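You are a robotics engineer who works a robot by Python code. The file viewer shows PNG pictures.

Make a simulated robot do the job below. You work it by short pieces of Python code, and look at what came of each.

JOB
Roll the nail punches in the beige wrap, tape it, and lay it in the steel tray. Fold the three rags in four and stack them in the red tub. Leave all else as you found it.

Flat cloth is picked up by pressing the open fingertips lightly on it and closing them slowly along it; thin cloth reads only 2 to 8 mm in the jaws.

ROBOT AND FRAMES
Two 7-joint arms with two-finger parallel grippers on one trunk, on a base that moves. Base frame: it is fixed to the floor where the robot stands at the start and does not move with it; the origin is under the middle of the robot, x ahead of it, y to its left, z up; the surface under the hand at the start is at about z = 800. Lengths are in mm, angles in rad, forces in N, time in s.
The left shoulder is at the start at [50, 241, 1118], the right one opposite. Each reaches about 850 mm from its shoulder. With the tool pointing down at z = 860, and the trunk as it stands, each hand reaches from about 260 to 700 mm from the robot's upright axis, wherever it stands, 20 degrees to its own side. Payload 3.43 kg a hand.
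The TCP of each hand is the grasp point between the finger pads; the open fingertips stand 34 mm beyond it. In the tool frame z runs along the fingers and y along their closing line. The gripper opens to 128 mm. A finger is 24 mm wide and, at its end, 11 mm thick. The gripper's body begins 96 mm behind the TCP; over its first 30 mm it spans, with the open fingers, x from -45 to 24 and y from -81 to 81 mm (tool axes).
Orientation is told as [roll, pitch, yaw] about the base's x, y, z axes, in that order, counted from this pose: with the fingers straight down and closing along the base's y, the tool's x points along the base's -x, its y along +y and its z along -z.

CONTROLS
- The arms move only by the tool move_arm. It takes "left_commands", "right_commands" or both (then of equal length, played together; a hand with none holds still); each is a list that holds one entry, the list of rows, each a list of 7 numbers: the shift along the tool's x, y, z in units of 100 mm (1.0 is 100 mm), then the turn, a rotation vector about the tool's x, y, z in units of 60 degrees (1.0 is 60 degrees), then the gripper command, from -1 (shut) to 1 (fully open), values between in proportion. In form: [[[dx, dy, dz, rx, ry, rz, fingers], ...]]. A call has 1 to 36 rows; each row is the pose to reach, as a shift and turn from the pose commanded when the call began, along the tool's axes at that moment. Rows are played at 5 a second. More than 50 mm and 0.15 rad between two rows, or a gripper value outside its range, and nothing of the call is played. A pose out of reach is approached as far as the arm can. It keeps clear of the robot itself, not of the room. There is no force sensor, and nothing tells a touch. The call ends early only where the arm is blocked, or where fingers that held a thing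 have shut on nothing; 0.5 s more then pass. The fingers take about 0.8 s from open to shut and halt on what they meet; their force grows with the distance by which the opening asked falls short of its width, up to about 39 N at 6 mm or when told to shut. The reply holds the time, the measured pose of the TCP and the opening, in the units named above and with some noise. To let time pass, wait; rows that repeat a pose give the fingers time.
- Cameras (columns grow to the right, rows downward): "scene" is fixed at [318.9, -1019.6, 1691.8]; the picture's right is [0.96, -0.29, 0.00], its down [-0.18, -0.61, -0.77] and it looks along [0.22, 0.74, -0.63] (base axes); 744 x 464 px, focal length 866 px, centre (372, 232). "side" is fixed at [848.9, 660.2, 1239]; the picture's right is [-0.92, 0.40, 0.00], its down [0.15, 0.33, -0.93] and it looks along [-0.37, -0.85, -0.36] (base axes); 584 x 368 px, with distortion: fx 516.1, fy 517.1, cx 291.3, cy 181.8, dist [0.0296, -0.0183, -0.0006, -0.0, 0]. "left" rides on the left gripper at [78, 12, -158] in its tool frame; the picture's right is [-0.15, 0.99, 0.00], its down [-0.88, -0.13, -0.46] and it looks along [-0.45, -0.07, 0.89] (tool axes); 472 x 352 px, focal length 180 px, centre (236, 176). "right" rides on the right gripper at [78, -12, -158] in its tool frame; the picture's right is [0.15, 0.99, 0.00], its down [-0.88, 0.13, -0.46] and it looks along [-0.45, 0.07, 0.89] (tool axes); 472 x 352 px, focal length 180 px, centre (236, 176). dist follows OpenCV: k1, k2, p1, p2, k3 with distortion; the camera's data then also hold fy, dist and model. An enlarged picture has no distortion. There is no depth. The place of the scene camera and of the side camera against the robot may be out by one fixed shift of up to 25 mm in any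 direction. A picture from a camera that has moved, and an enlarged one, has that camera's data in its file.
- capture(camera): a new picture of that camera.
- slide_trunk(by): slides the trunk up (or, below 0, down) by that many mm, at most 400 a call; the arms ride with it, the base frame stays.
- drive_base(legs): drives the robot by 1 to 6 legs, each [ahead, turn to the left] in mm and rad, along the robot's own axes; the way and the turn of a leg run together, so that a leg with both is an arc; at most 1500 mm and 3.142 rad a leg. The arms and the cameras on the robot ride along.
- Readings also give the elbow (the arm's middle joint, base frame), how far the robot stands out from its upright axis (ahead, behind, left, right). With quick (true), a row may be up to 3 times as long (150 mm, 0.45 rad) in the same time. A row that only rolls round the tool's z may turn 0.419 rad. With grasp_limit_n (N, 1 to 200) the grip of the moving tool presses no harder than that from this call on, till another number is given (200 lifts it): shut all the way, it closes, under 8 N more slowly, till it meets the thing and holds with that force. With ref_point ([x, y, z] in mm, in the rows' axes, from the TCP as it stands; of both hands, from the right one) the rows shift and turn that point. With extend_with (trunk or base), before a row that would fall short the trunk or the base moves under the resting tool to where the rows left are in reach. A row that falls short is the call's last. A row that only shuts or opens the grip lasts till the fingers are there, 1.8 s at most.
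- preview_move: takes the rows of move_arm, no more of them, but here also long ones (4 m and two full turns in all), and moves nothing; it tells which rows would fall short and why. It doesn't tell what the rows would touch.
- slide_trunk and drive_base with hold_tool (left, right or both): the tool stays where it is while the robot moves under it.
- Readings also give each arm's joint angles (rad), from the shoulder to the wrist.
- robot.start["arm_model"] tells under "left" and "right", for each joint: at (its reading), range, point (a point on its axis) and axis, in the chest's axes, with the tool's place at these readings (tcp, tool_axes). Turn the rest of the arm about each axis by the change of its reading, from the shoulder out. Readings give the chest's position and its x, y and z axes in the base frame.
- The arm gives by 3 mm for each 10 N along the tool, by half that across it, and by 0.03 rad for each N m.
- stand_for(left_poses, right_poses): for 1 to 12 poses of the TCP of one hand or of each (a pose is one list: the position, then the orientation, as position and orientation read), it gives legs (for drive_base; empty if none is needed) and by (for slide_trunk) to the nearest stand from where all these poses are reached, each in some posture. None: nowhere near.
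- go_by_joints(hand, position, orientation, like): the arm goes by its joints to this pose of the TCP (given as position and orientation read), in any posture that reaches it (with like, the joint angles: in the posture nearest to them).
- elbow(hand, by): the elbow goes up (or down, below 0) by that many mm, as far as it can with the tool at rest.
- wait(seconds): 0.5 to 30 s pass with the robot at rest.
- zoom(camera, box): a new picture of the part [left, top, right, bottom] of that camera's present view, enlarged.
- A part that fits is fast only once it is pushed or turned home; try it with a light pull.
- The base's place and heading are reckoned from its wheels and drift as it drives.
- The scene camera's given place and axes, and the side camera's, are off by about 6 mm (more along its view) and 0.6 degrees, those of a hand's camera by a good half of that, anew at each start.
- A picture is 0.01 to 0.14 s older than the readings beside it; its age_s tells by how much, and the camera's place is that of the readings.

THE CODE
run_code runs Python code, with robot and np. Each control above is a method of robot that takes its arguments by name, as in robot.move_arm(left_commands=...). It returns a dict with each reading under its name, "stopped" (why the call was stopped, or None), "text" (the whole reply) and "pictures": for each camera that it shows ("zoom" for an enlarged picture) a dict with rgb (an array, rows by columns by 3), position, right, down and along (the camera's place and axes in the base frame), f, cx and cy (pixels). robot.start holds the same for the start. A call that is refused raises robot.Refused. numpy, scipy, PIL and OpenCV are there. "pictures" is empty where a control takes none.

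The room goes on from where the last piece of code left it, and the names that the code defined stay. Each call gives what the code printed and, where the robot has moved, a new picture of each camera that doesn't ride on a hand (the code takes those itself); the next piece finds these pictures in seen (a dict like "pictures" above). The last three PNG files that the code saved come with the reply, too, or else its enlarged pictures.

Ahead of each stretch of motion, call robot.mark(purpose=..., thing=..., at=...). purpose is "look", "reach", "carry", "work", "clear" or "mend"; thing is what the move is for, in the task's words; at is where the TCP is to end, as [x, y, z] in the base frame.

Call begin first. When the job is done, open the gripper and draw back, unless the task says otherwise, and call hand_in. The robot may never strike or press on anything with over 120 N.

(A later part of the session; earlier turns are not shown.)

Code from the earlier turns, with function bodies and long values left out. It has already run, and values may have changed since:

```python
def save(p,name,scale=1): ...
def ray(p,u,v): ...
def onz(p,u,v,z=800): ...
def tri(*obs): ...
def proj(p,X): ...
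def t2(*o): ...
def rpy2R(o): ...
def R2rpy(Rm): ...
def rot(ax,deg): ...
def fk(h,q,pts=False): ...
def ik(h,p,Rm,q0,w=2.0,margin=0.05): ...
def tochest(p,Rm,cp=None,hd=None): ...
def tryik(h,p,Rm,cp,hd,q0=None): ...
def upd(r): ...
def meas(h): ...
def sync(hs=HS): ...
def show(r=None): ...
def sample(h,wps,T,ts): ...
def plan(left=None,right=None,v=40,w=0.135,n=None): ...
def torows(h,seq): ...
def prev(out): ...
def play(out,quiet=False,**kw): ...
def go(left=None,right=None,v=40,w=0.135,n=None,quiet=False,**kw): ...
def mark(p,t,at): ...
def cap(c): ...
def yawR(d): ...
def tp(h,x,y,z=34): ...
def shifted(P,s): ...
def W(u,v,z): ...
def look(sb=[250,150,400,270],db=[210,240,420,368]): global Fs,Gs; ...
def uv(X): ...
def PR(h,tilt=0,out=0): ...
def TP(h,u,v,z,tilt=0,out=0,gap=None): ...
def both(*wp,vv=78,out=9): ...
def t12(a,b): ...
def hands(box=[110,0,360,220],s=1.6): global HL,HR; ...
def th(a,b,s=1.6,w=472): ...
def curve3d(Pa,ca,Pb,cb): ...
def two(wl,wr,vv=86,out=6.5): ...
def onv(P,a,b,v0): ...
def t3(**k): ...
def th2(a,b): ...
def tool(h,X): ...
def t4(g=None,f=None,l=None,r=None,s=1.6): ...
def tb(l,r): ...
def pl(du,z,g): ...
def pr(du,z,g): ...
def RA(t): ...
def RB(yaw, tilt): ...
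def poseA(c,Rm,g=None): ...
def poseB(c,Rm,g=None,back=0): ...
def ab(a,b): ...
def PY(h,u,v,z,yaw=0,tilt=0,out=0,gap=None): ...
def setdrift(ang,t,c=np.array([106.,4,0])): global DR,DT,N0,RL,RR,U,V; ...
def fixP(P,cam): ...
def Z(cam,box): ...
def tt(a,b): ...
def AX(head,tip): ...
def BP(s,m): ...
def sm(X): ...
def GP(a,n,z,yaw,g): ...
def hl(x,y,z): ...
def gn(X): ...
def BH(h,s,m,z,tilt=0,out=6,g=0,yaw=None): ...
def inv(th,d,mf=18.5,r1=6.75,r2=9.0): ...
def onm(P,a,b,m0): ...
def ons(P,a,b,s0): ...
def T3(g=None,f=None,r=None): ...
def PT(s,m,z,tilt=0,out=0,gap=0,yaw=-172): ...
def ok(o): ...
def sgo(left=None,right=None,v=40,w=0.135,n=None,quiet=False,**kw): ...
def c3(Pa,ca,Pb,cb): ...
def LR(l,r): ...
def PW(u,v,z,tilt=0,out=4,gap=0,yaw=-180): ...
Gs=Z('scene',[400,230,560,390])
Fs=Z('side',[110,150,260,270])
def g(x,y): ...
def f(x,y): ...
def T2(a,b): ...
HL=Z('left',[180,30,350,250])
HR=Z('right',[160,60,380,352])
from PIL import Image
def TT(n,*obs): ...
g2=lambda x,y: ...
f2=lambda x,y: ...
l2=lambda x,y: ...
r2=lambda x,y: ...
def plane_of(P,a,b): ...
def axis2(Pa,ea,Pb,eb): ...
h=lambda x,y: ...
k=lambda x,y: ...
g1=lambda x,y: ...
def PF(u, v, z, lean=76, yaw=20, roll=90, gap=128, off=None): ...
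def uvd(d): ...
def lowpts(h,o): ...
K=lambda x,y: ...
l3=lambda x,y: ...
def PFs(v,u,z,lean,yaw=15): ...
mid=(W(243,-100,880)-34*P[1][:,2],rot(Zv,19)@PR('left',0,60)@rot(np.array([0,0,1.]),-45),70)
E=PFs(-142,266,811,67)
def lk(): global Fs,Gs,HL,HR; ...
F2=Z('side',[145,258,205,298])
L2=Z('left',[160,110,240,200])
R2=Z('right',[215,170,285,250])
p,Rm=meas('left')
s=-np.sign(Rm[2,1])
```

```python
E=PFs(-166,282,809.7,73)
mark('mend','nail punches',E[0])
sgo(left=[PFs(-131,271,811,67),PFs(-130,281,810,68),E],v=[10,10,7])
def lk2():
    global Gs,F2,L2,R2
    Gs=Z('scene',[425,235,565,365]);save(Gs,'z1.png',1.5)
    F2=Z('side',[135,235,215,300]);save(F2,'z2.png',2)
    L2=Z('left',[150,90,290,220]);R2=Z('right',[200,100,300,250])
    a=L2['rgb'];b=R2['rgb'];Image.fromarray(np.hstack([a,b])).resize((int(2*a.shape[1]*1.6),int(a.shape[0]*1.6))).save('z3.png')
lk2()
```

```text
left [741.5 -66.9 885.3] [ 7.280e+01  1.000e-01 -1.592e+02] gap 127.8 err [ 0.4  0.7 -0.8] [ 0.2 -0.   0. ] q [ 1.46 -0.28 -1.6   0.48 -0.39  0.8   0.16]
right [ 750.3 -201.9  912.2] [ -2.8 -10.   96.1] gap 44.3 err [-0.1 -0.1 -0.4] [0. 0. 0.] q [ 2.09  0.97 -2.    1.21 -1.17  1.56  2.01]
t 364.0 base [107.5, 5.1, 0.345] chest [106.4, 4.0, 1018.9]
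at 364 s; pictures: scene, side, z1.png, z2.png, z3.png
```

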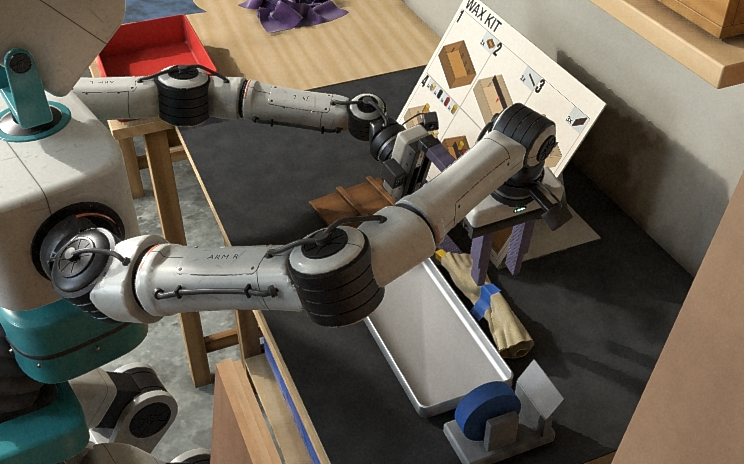

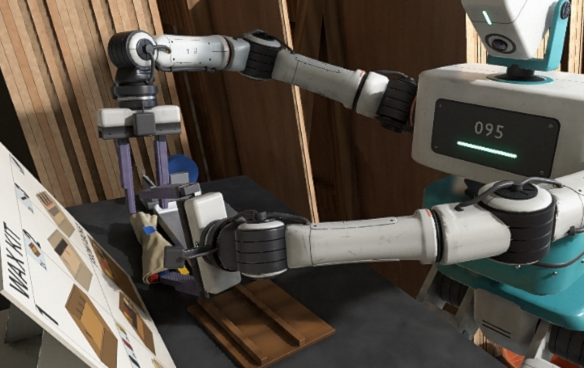

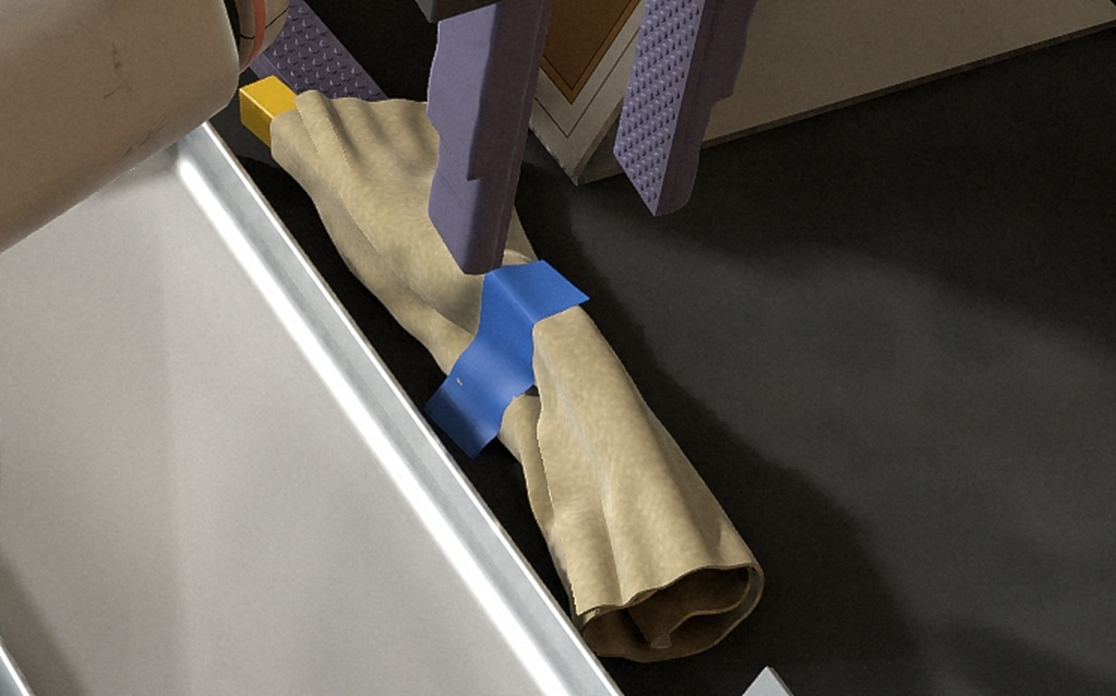

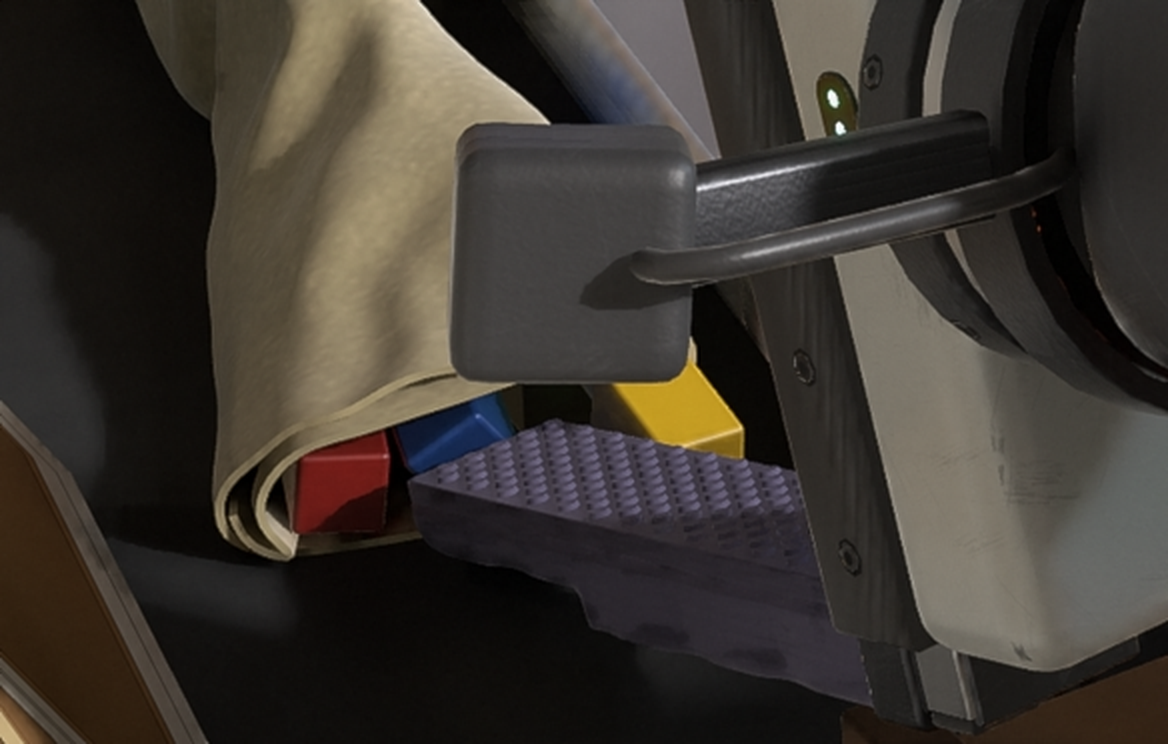

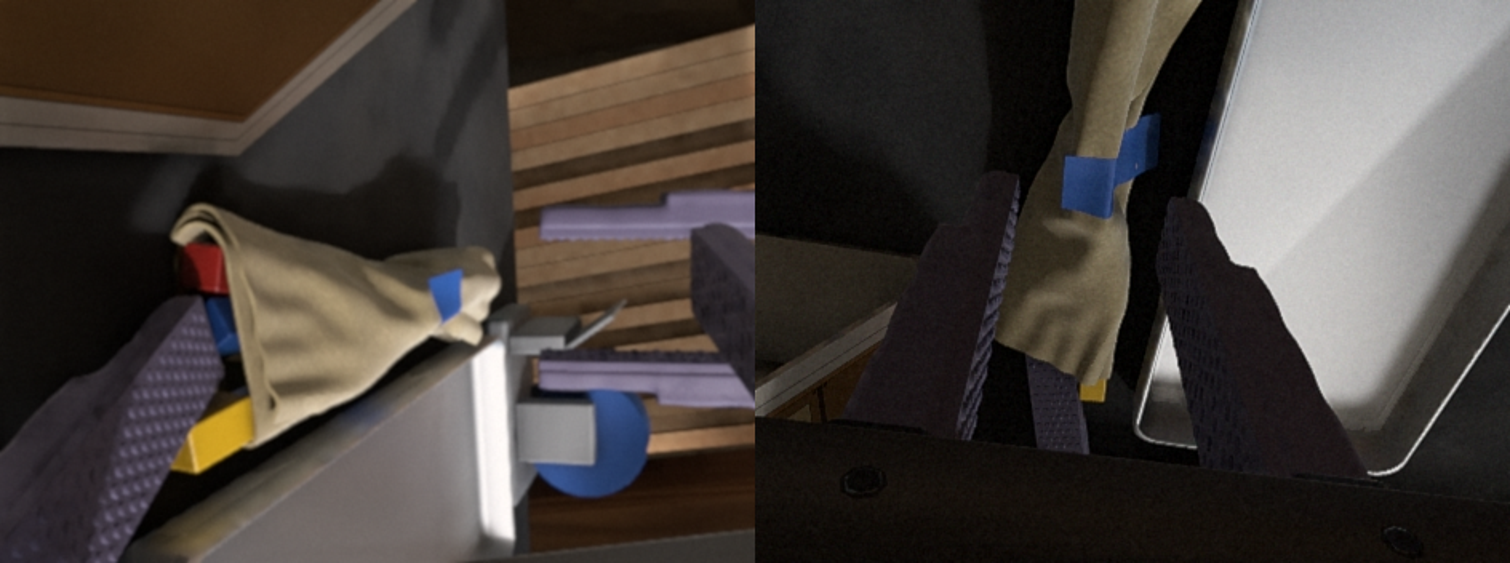

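```python
TT('red top R',f2(388,452),(L2,225/1.6,285/1.6)) if False else None
E=PFs(-187,285,810.3,74,17)
mark('mend','nail punches',E[0])
o=plan(left=[PFs(-164,287.5,810,73),E],v=[10,6]);print(ok(o))
sgo(left=[PFs(-164,287.5,810,73),E],v=[10,6])
lk2()
```

```text
(False, "left hand would fall short: row 5 (row 5: the arm would meet the robot's body; short by 8.0 mm and 0.0 rad; the last pose is in reach with the trunk moved by -50.0 mm; with extend_with the robot looks for a place from which the rows are in reach)")
Traceback (most recent call last):
  File "code233", line 5, in <module>
    sgo(left=[PFs(-164,287.5,810,73),E],v=[10,6])
    ~~~^^^^^^^^^^^^^^^^^^^^^^^^^^^^^^^^^^^^^^^^^^
  File "code194", line 10, in sgo
    if not g: raise Exception('preview: '+t)
              ^^^^^^^^^^^^^^^^^^^^^^^^^^^^^^
Exception: preview: left hand would fall short: row 5 (row 5: the arm would meet the robot's body; short by 8.0 mm and 0.0 rad; the last pose is in reach with the trunk moved by -50.0 mm; with extend_with the robot looks for a place from which the rows are in reach)
at 364 s; pictures: scene, side
```

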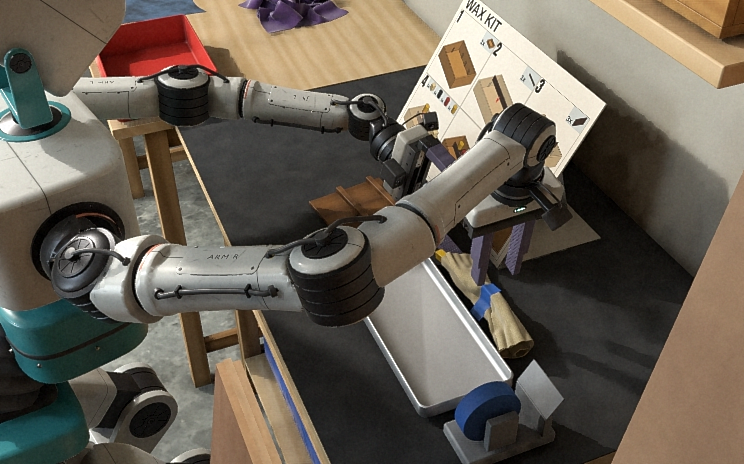

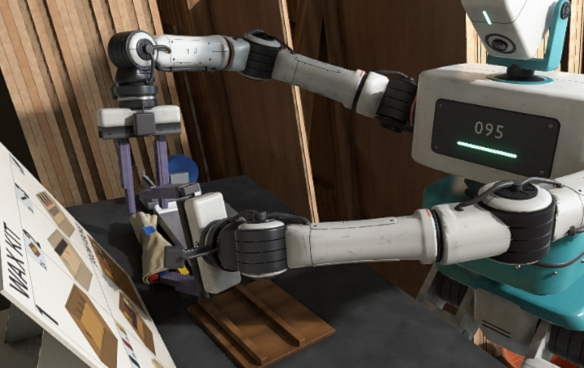

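```python
for yaw,lean,v_ in [(19,74,-187),(20,74,-187),(19,76,-186),(21,75,-188)]:
    E=PFs(v_,285,810.3,lean,yaw)
    o=plan(left=[PFs(-164,287.5,810,73,17),E],v=[10,6]);print(yaw,lean,v_,ok(o))
```

```text
19 74 -187 (True, 'every row is in reach')
20 74 -187 (True, 'every row is in reach')
19 76 -186 (True, 'every row is in reach')
21 75 -188 (True, 'every row is in reach')
at 364 s; pictures: scene, side
```

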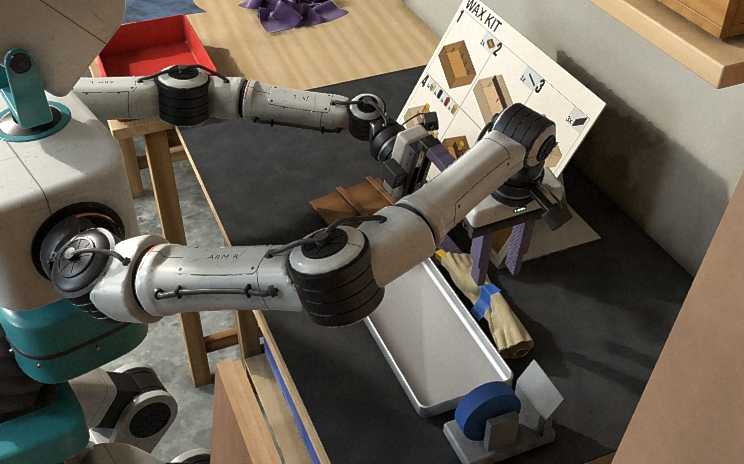

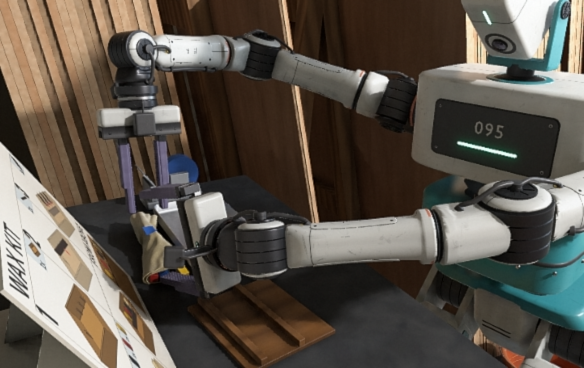

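```python
E=PFs(-186,286,809.7,75,19)
mark('mend','nail punches',E[0])
sgo(left=[PFs(-164,287.5,809.6,74,17),E],v=[10,6])
lk2()
```

```text
left [745.2 -84.8 885. ] [  74.6    0.  -155.2] gap 127.8 err [ 0.1  0.2 -0.6] [0.4 0.2 0.1] q [ 1.44 -0.27 -1.6   0.58 -0.4   0.63  0.2 ]
right [ 750.3 -201.7  912.3] [ -2.8 -10.   96.1] gap 44.3 err [-0.1  0.1 -0.3] [0. 0. 0.] q [ 2.09  0.97 -2.    1.21 -1.17  1.56  2.01]
t 365.8 base [107.5, 5.2, 0.345] chest [106.4, 4.1, 1018.8]
at 366 s; pictures: scene, side, z1.png, z2.png, z3.png
```

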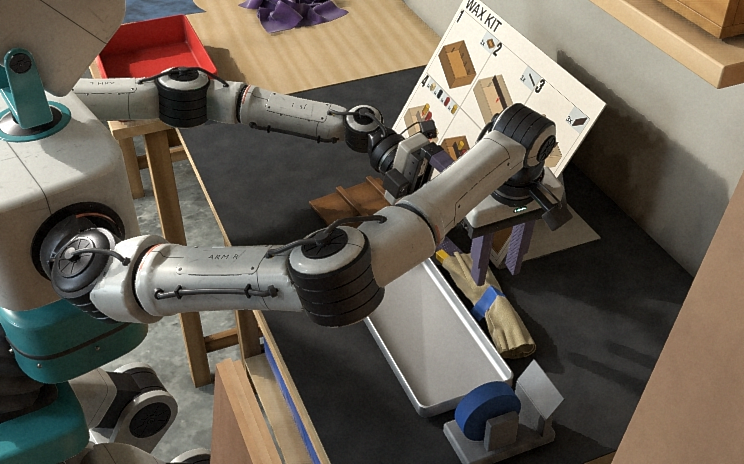

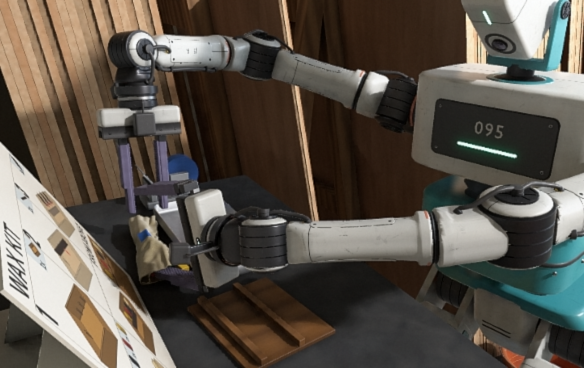

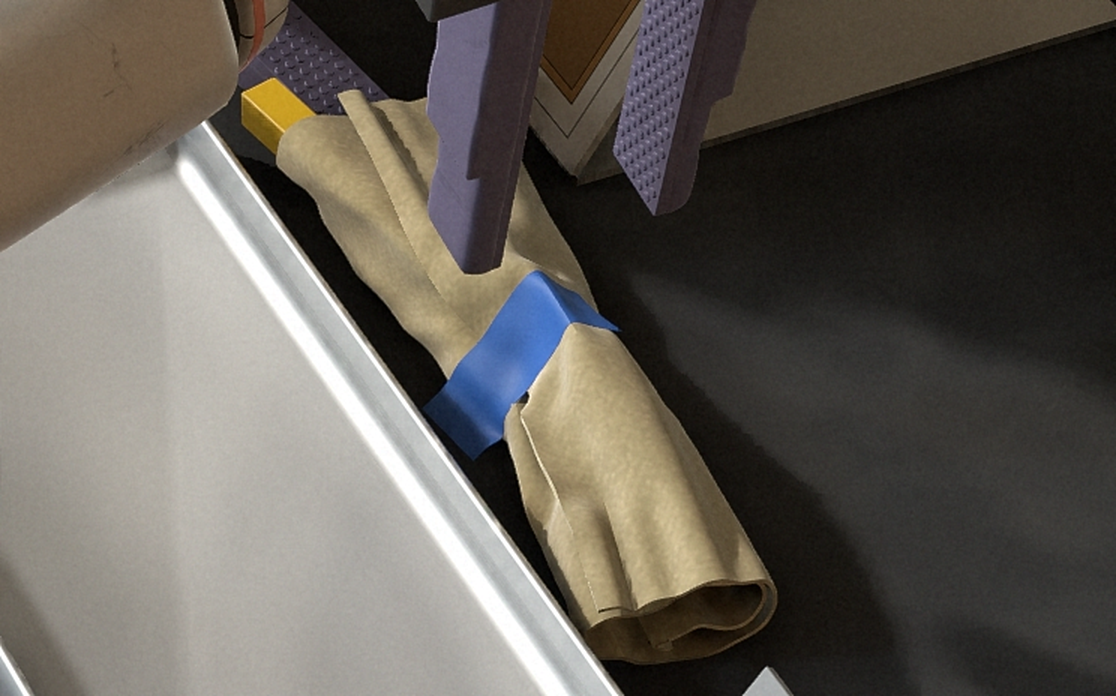

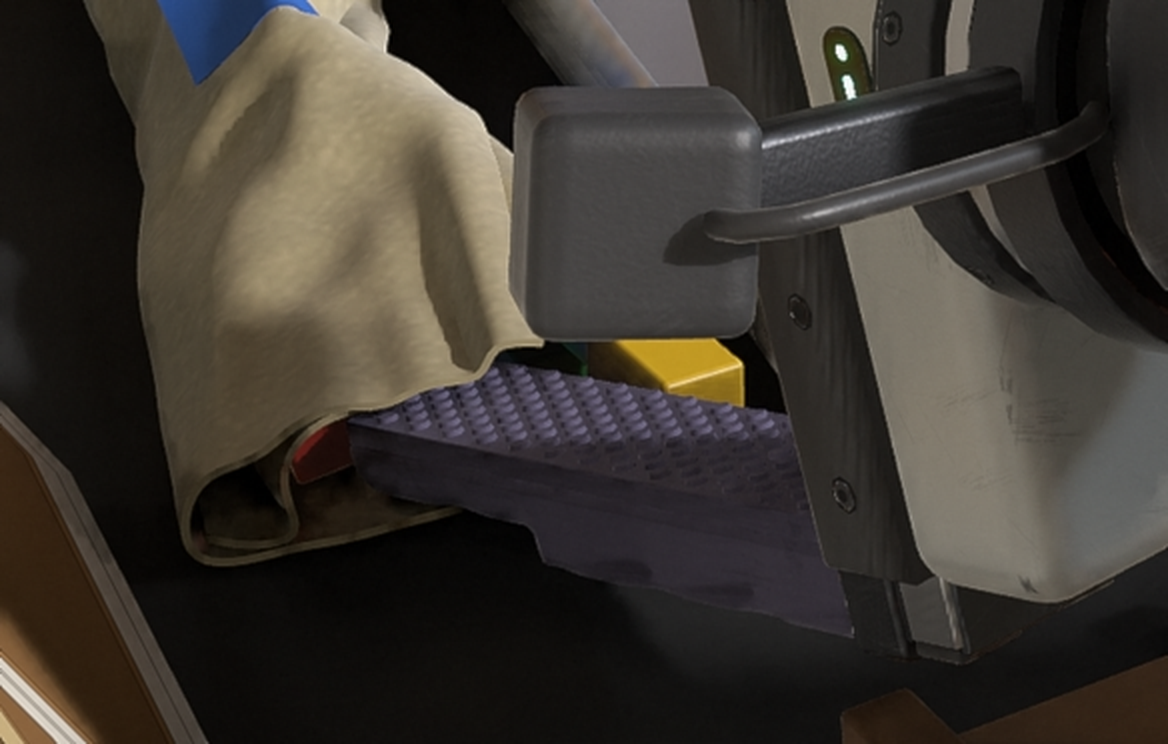

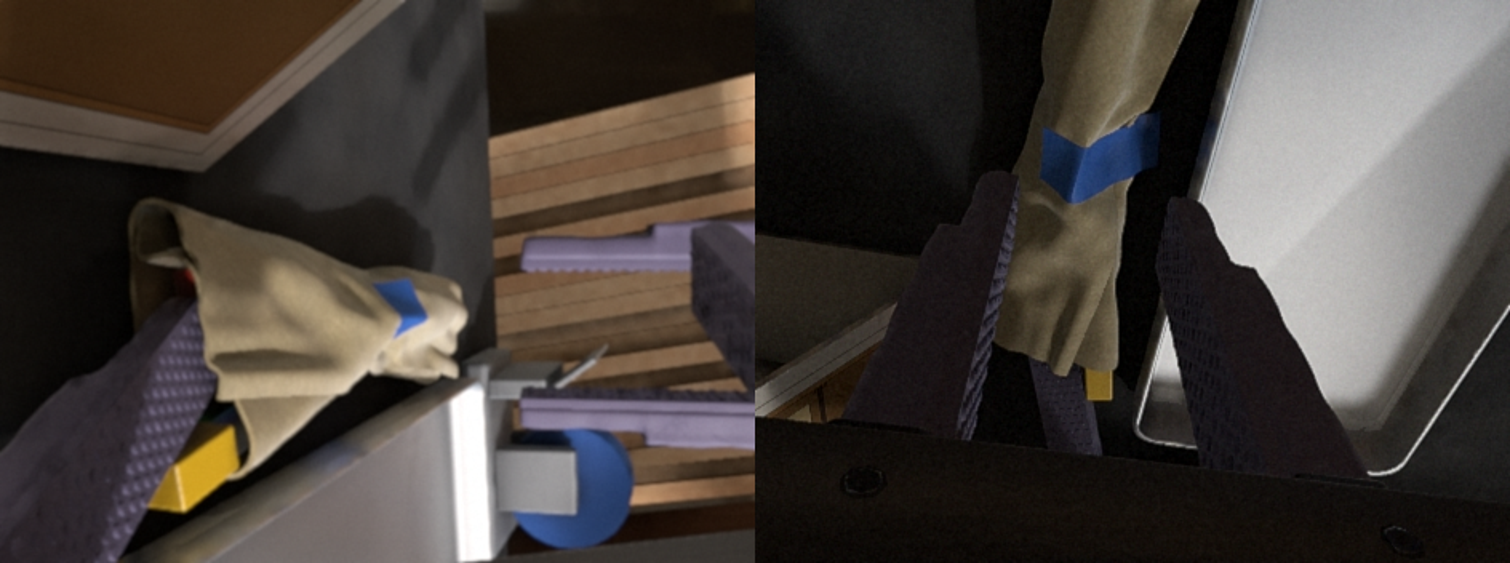

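```python
E=PFs(-133,260,810.5,68,13)
mark('mend','nail punches',E[0])
sgo(left=[PFs(-160,282,811,73,17),PFs(-135,274,814,68,15),E],v=[12,14,14])
lk2()
```

```text
left [718.8 -42.8 887.4] [  67.8    0.  -161.3] gap 127.8 err [ 0.4  0.4 -0.3] [ 0.2  0.1 -0. ] q [ 1.53 -0.13 -1.66  0.73 -0.43  0.76  0.29]
right [ 750.4 -202.   912.1] [ -2.8 -10.1  96.1] gap 44.3 err [ 0.  -0.2 -0.5] [0.1 0.  0. ] q [ 2.09  0.97 -2.    1.21 -1.17  1.56  2.01]
t 367.4 base [107.5, 5.1, 0.345] chest [106.5, 3.9, 1018.8]
at 368 s; pictures: scene, side, z1.png, z2.png, z3.png
```

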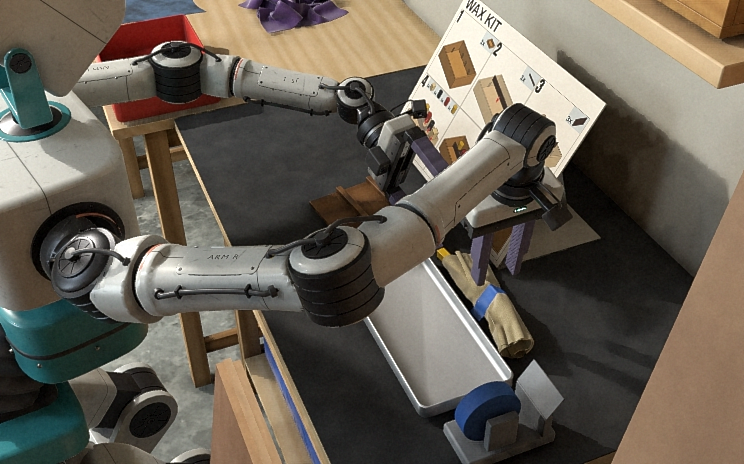

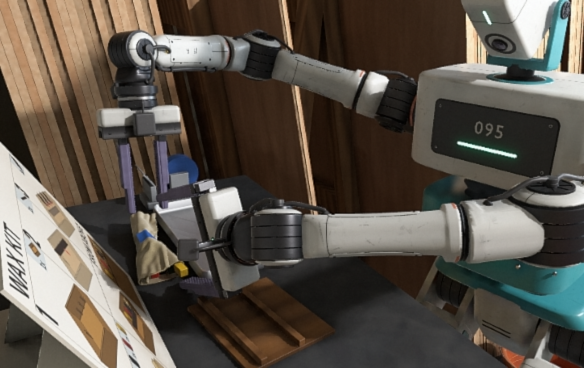

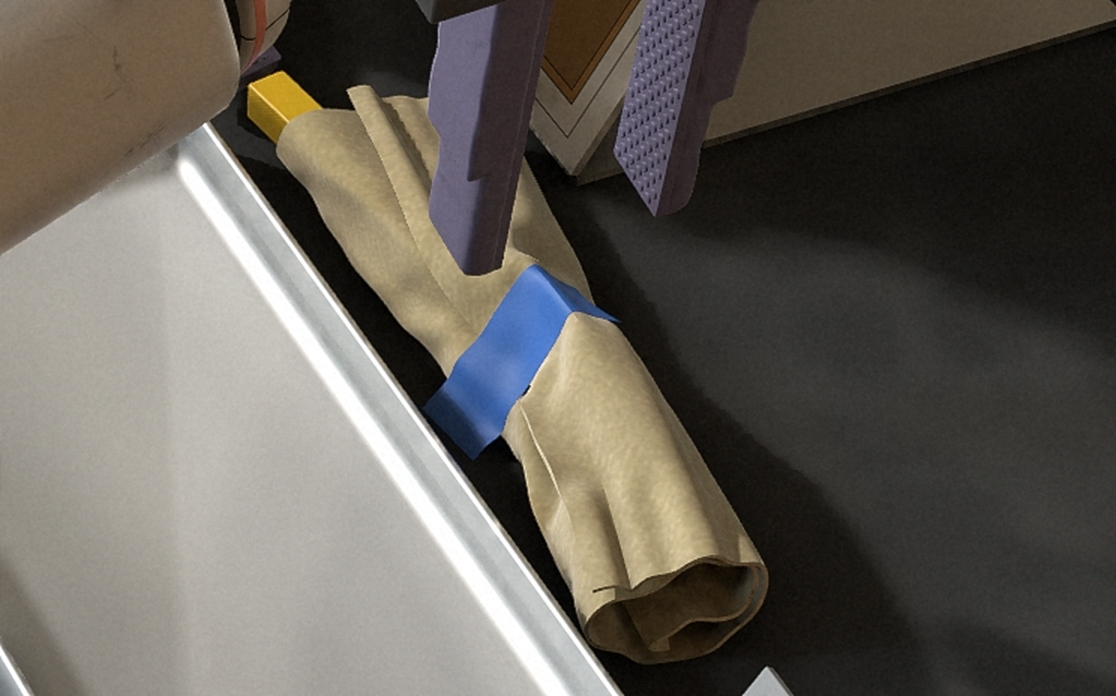

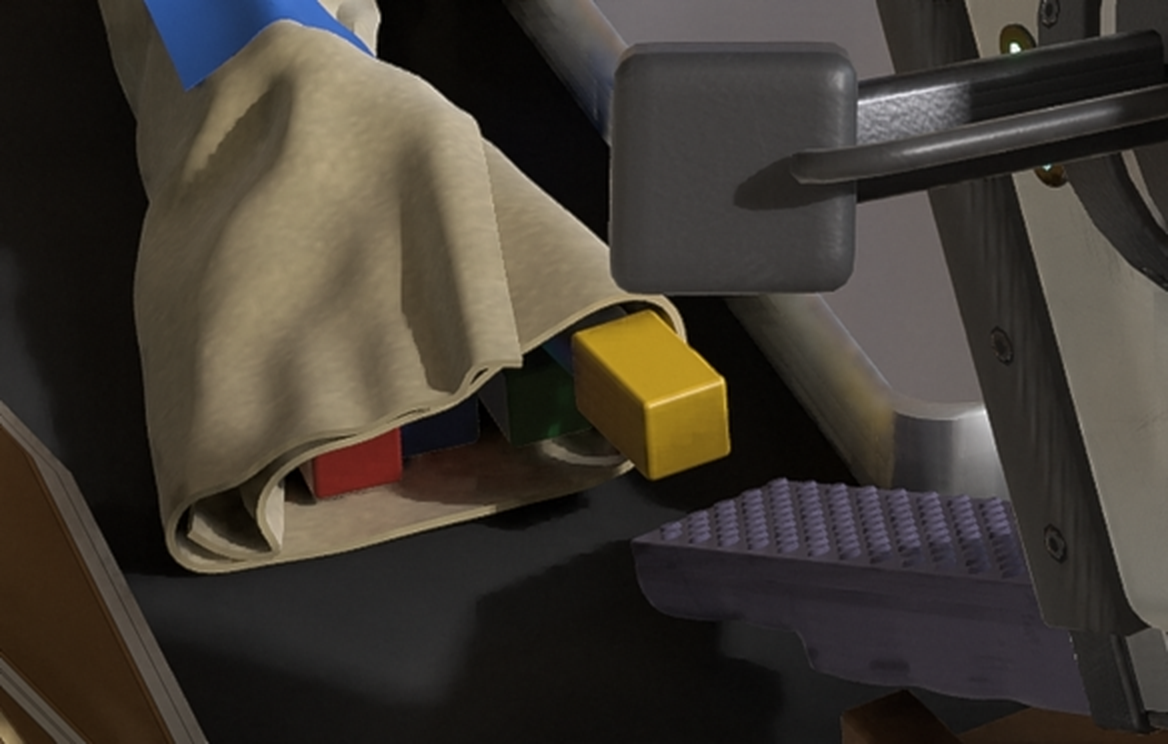

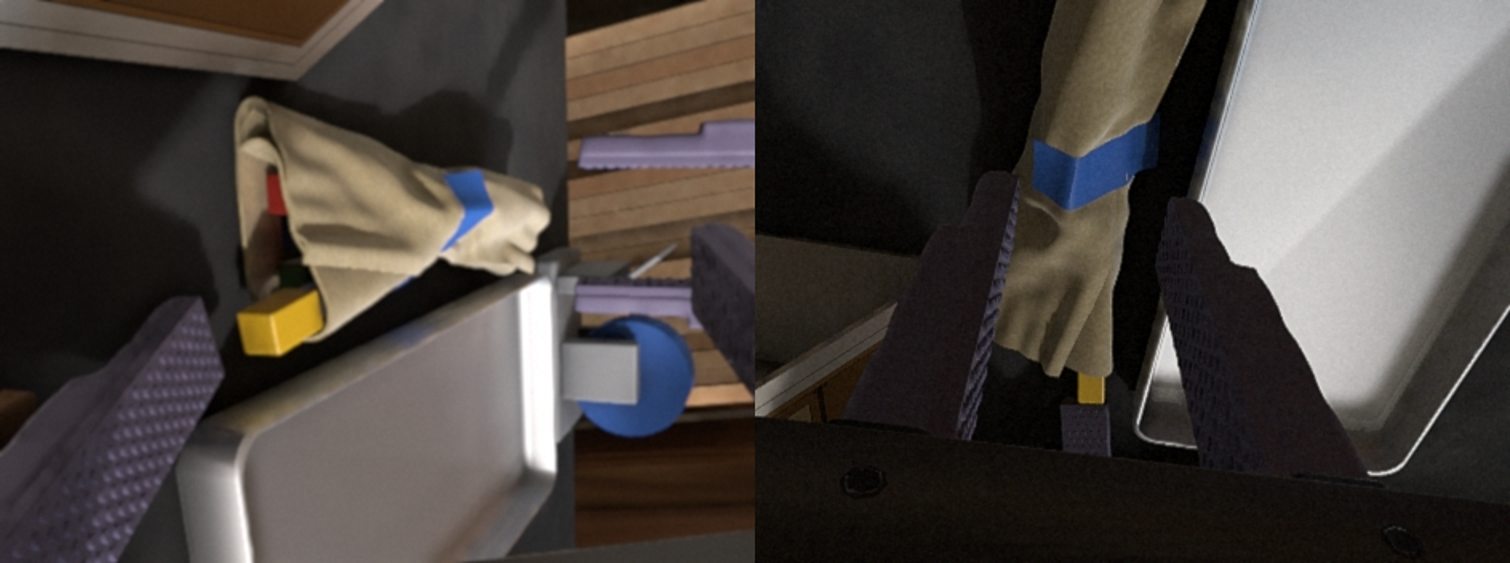

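```python
g1=lambda x,y:(Gs,x/1.5,y/1.5); l2=lambda x,y:(L2,x/1.6,y/1.6); r2=lambda x,y:(R2,x/1.6-472,y/1.6)
a=TT('yel end top L',f2(650,403),l2(268,315),g1(281,70))
b=TT('yel end top R',f2(725,378),l2(280,352),g1(249,88))
c=TT('yel end low L',f2(652,479),l2(237,316))
d=TT('yel front top L',f2(574,335),l2(316,289))
print((d-a)/np.linalg.norm(d-a))
TT('red low L',f2(317,497),l2(265,176))
TT('tail corner',f2(521,364),l2(299,264),g1(347,90))
TT('foot -v',g1(474,458),r2(1157,114));TT('foot +v',g1(424,411),r2(1158,164));TT('ridge -v',g1(573,313),r2(1080,158));TT('ridge +v',g1(536,264),r2(1068,209));TT('end -v',g1(620,322),r2(1035,140))
print(uv(onz(F2,550/2,441/2,803)))
G2=Z('scene',[465,278,515,325]);save(G2,'z1.png',1.5)
```

```text
yel end top L [ 264.  -145.8  825.5] [0.8, 0.7, 0.1]
yel end top R [ 252.3 -149.2  824.9] [0.6, 0.7, 0.2]
yel end low L [ 264.  -145.8  814.2] [0.1, 0.1]
yel front top L [ 268.7 -163.9  829.3] [0.2, 0.2]
[ 0.24629958 -0.94851539  0.19913583]
red low L [ 301.9 -183.2  802.2] [0.3, 0.3]
tail corner [ 276.8 -162.3  826.7] [0.8, 1.0, 0.6]
foot -v [ 253.  -293.5  806.3] [0.3, 0.3]
foot +v [ 248.2 -273.2  807.1] [0.5, 0.5]
ridge -v [ 279.6 -291.8  849.9] [0.0, 0.0]
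ridge +v [ 280.7 -269.9  848.1] [0.6, 0.6]
end -v [ 295.9 -290.5  839.6] [0.1, 0.1]
[ 268.9 -181.1  803. ]
at 368 s; pictures: z1.png
```

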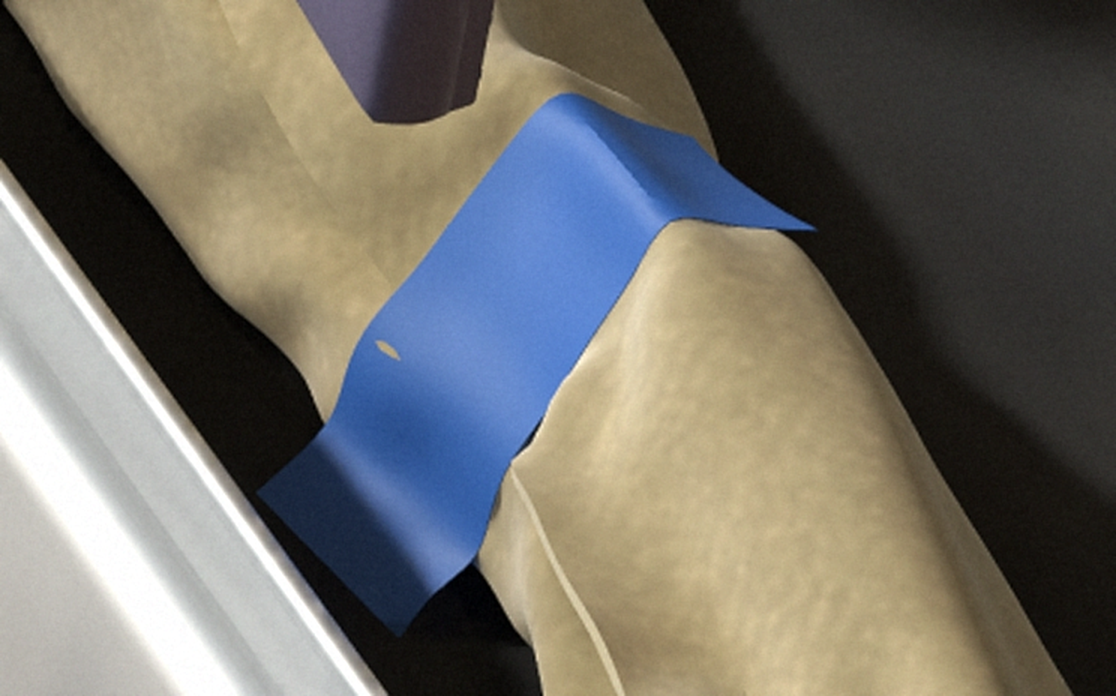

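```python
E=PFs(-164,265,817.5,73,15)
mark('mend','nail punches',E[0])
sgo(left=[PFs(-141,259,818,70,13),E],v=[10,5])
lk2()
```

```text
left [724.3 -67.4 893.3] [  72.8    0.  -159. ] gap 127.8 err [ 0.3 -0.1 -0.6] [0.2 0.1 0.3] q [ 1.48 -0.16 -1.61  0.74 -0.42  0.67  0.25]
right [ 750.4 -201.8  912.2] [ -2.8 -10.   96.1] gap 44.3 err [ 0.   0.  -0.4] [0. 0. 0.] q [ 2.09  0.97 -2.    1.21 -1.17  1.56  2.01]
t 369.6 base [107.5, 5.2, 0.345] chest [106.4, 4.0, 1018.8]
at 370 s; pictures: scene, side, z1.png, z2.png, z3.png
```

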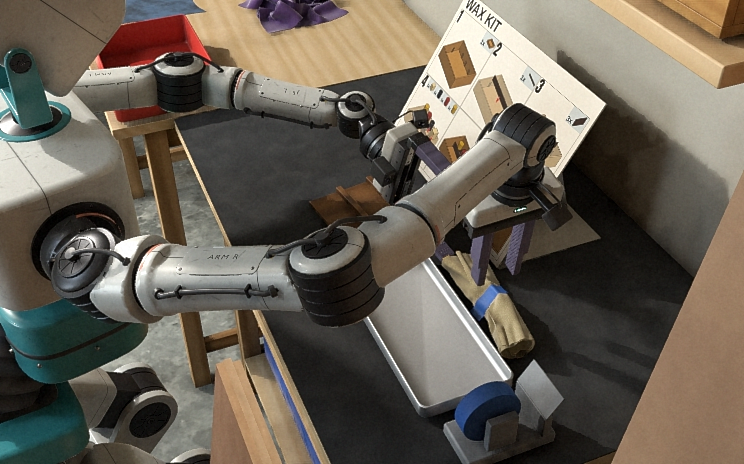

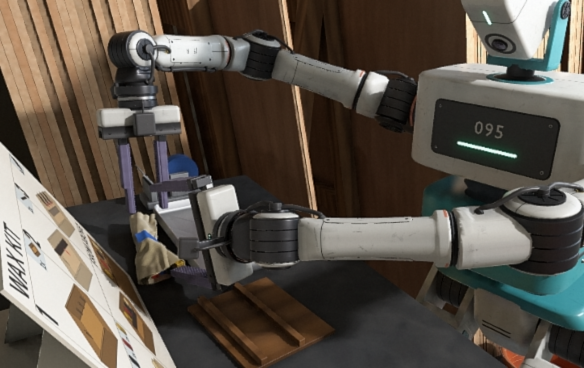

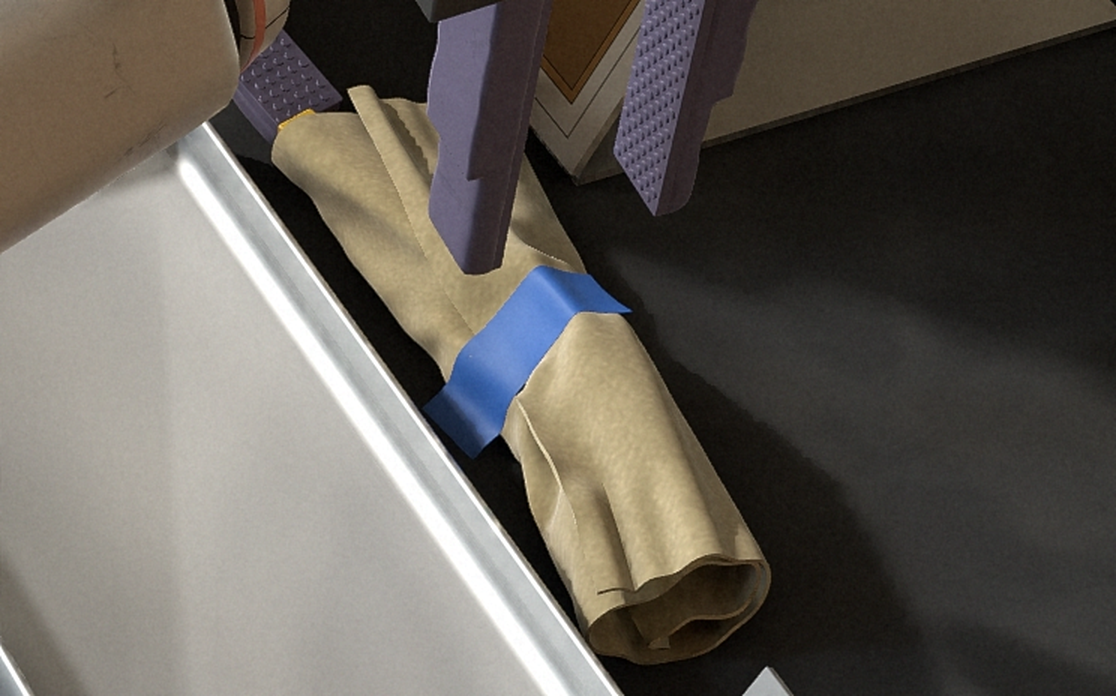

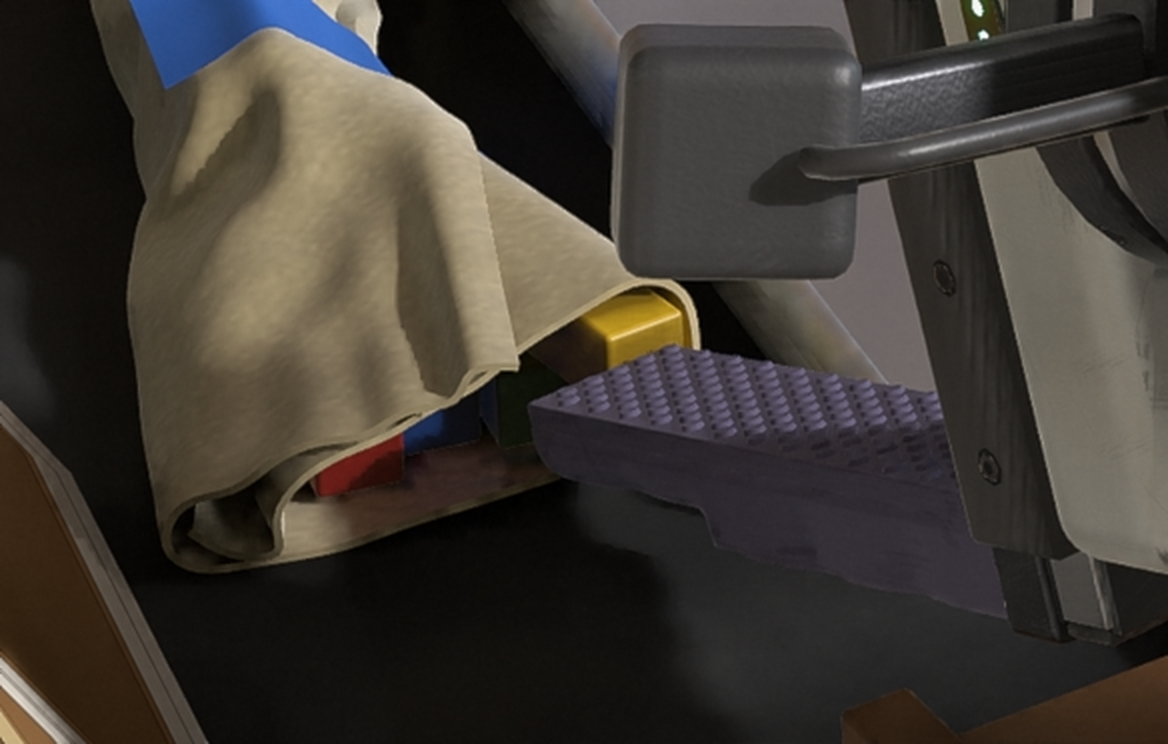

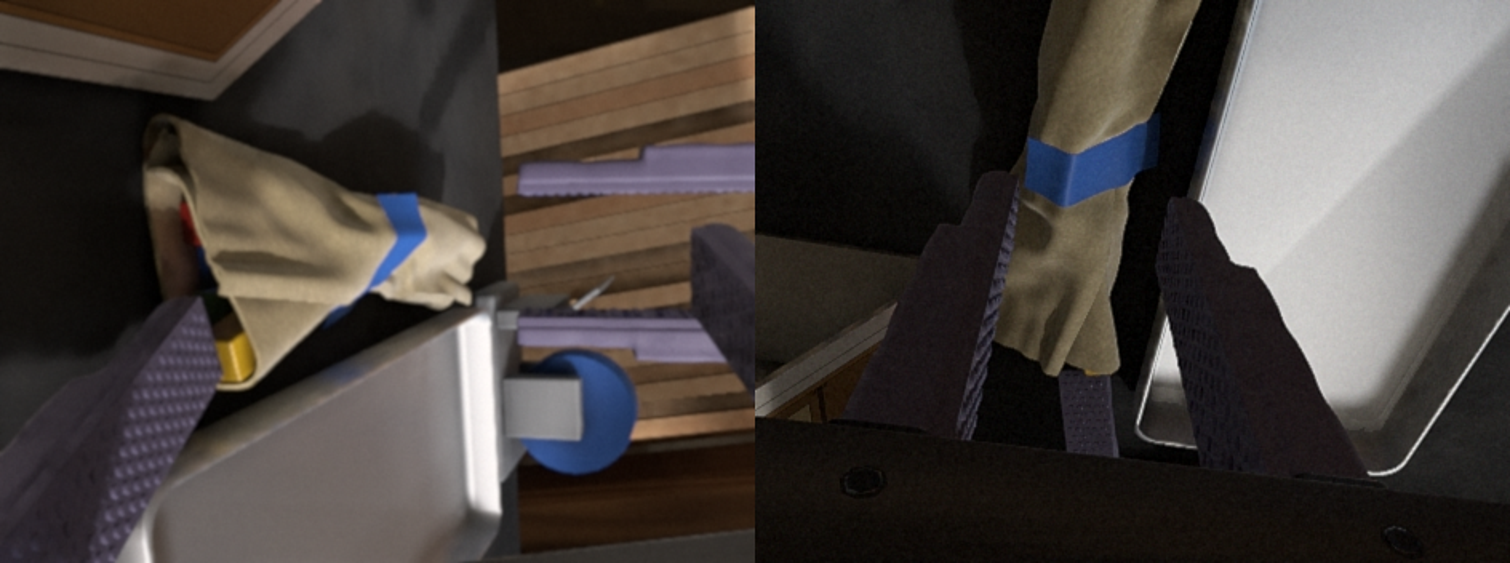

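```python
E=PFs(-188,269,816.3,76,16)
mark('mend','nail punches',E[0])
sgo(left=[E],v=5,quiet=True)
B=PFs(-120,256,845,68,16)
mark('clear','nail punches',B[0])
sgo(left=[PFs(-160,263,818,75,15),B],v=[12,20])
lk2()
```

```text
left [713.2 -30.2 921.3] [ 6.800e+01  1.000e-01 -1.579e+02] gap 127.8 err [ 0.3  0.5 -0.9] [ 0.  -0.1  0.4] q [ 1.64 -0.03 -1.74  0.92 -0.38  0.64  0.39]
right [ 750.5 -201.9  912.3] [ -2.8 -10.1  96.1] gap 44.3 err [ 0.1 -0.1 -0.3] [0.1 0.  0. ] q [ 2.09  0.97 -2.    1.2  -1.17  1.57  2.01]
t 372.8 base [107.5, 5.2, 0.345] chest [106.5, 4.0, 1016.4]
at 373 s; pictures: scene, side, z1.png, z2.png, z3.png
```

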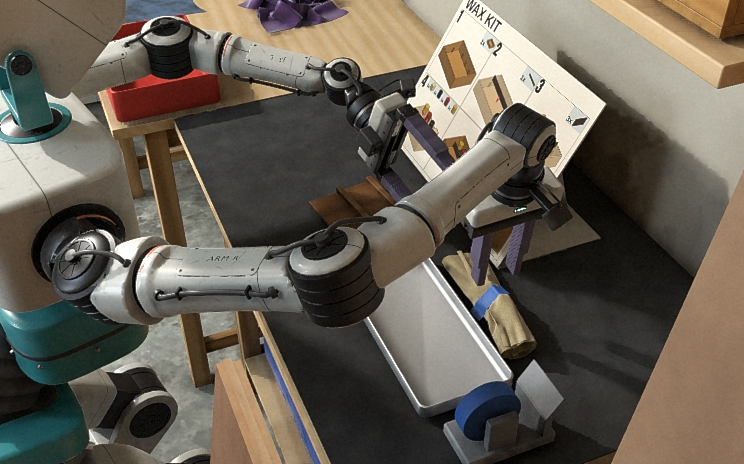

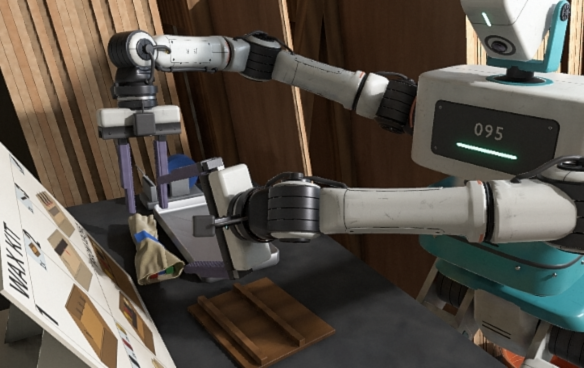

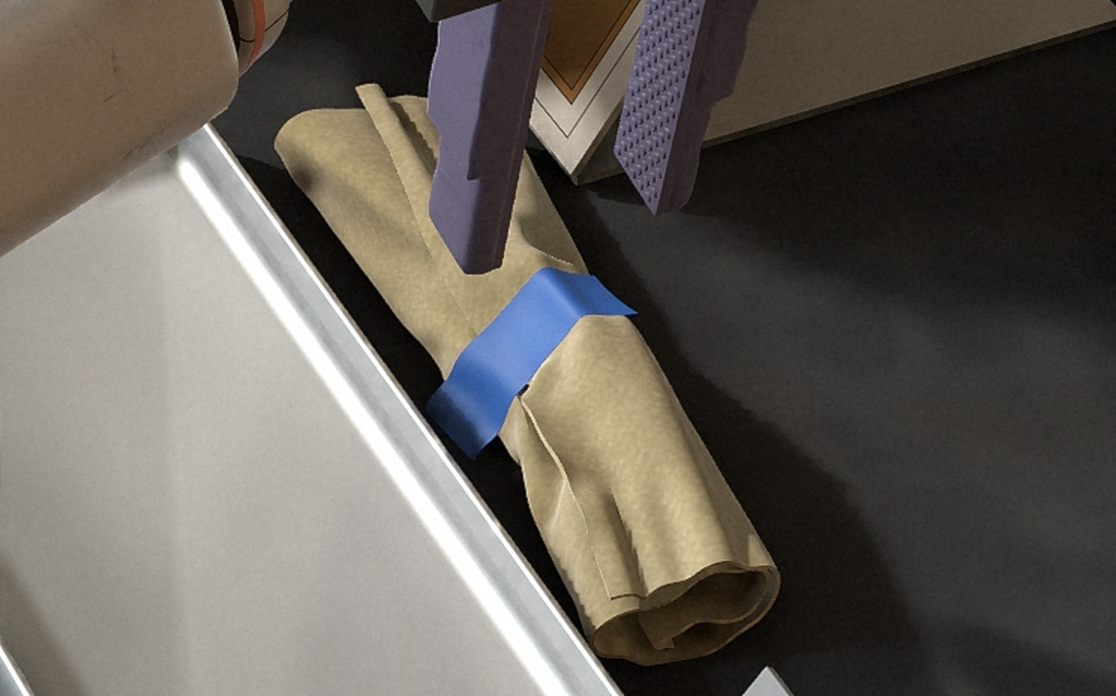

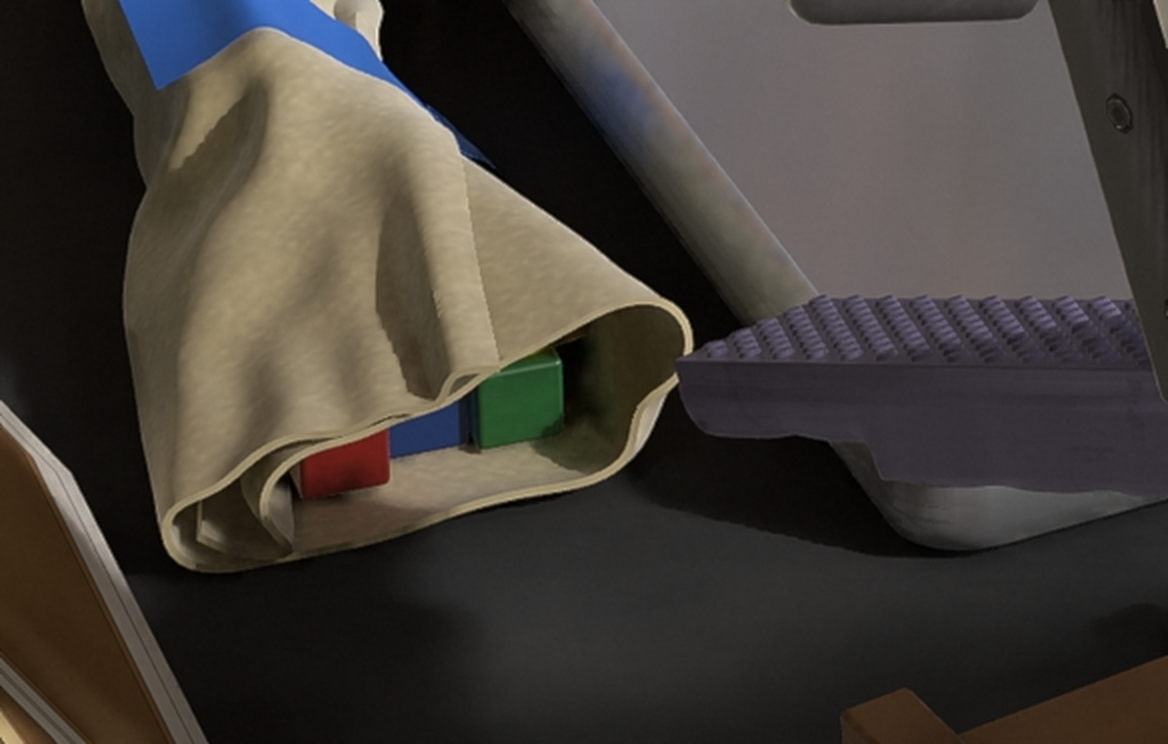

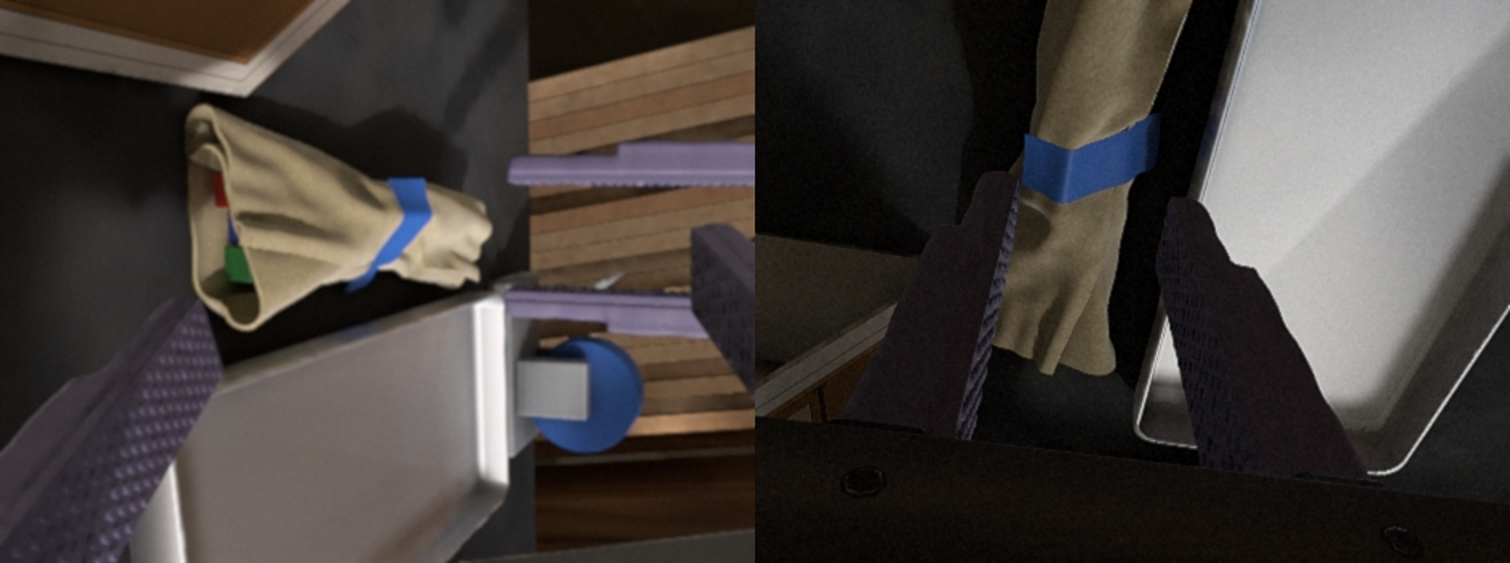

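```python
G2=Z('scene',[462,275,522,330]);save(G2,'z1.png',1.5)
F2=Z('side',[125,212,185,262]);save(F2,'z2.png',2)
L2=Z('left',[215,125,275,195]);R2=Z('right',[215,115,285,205])
a=L2['rgb'];b=R2['rgb'];Image.fromarray(np.hstack([a,b])).resize((int(2*a.shape[1]*1.6),int(a.shape[0]*1.6))).save('z3.png')
```

```text
at 373 s; pictures: z1.png, z2.png, z3.png
```

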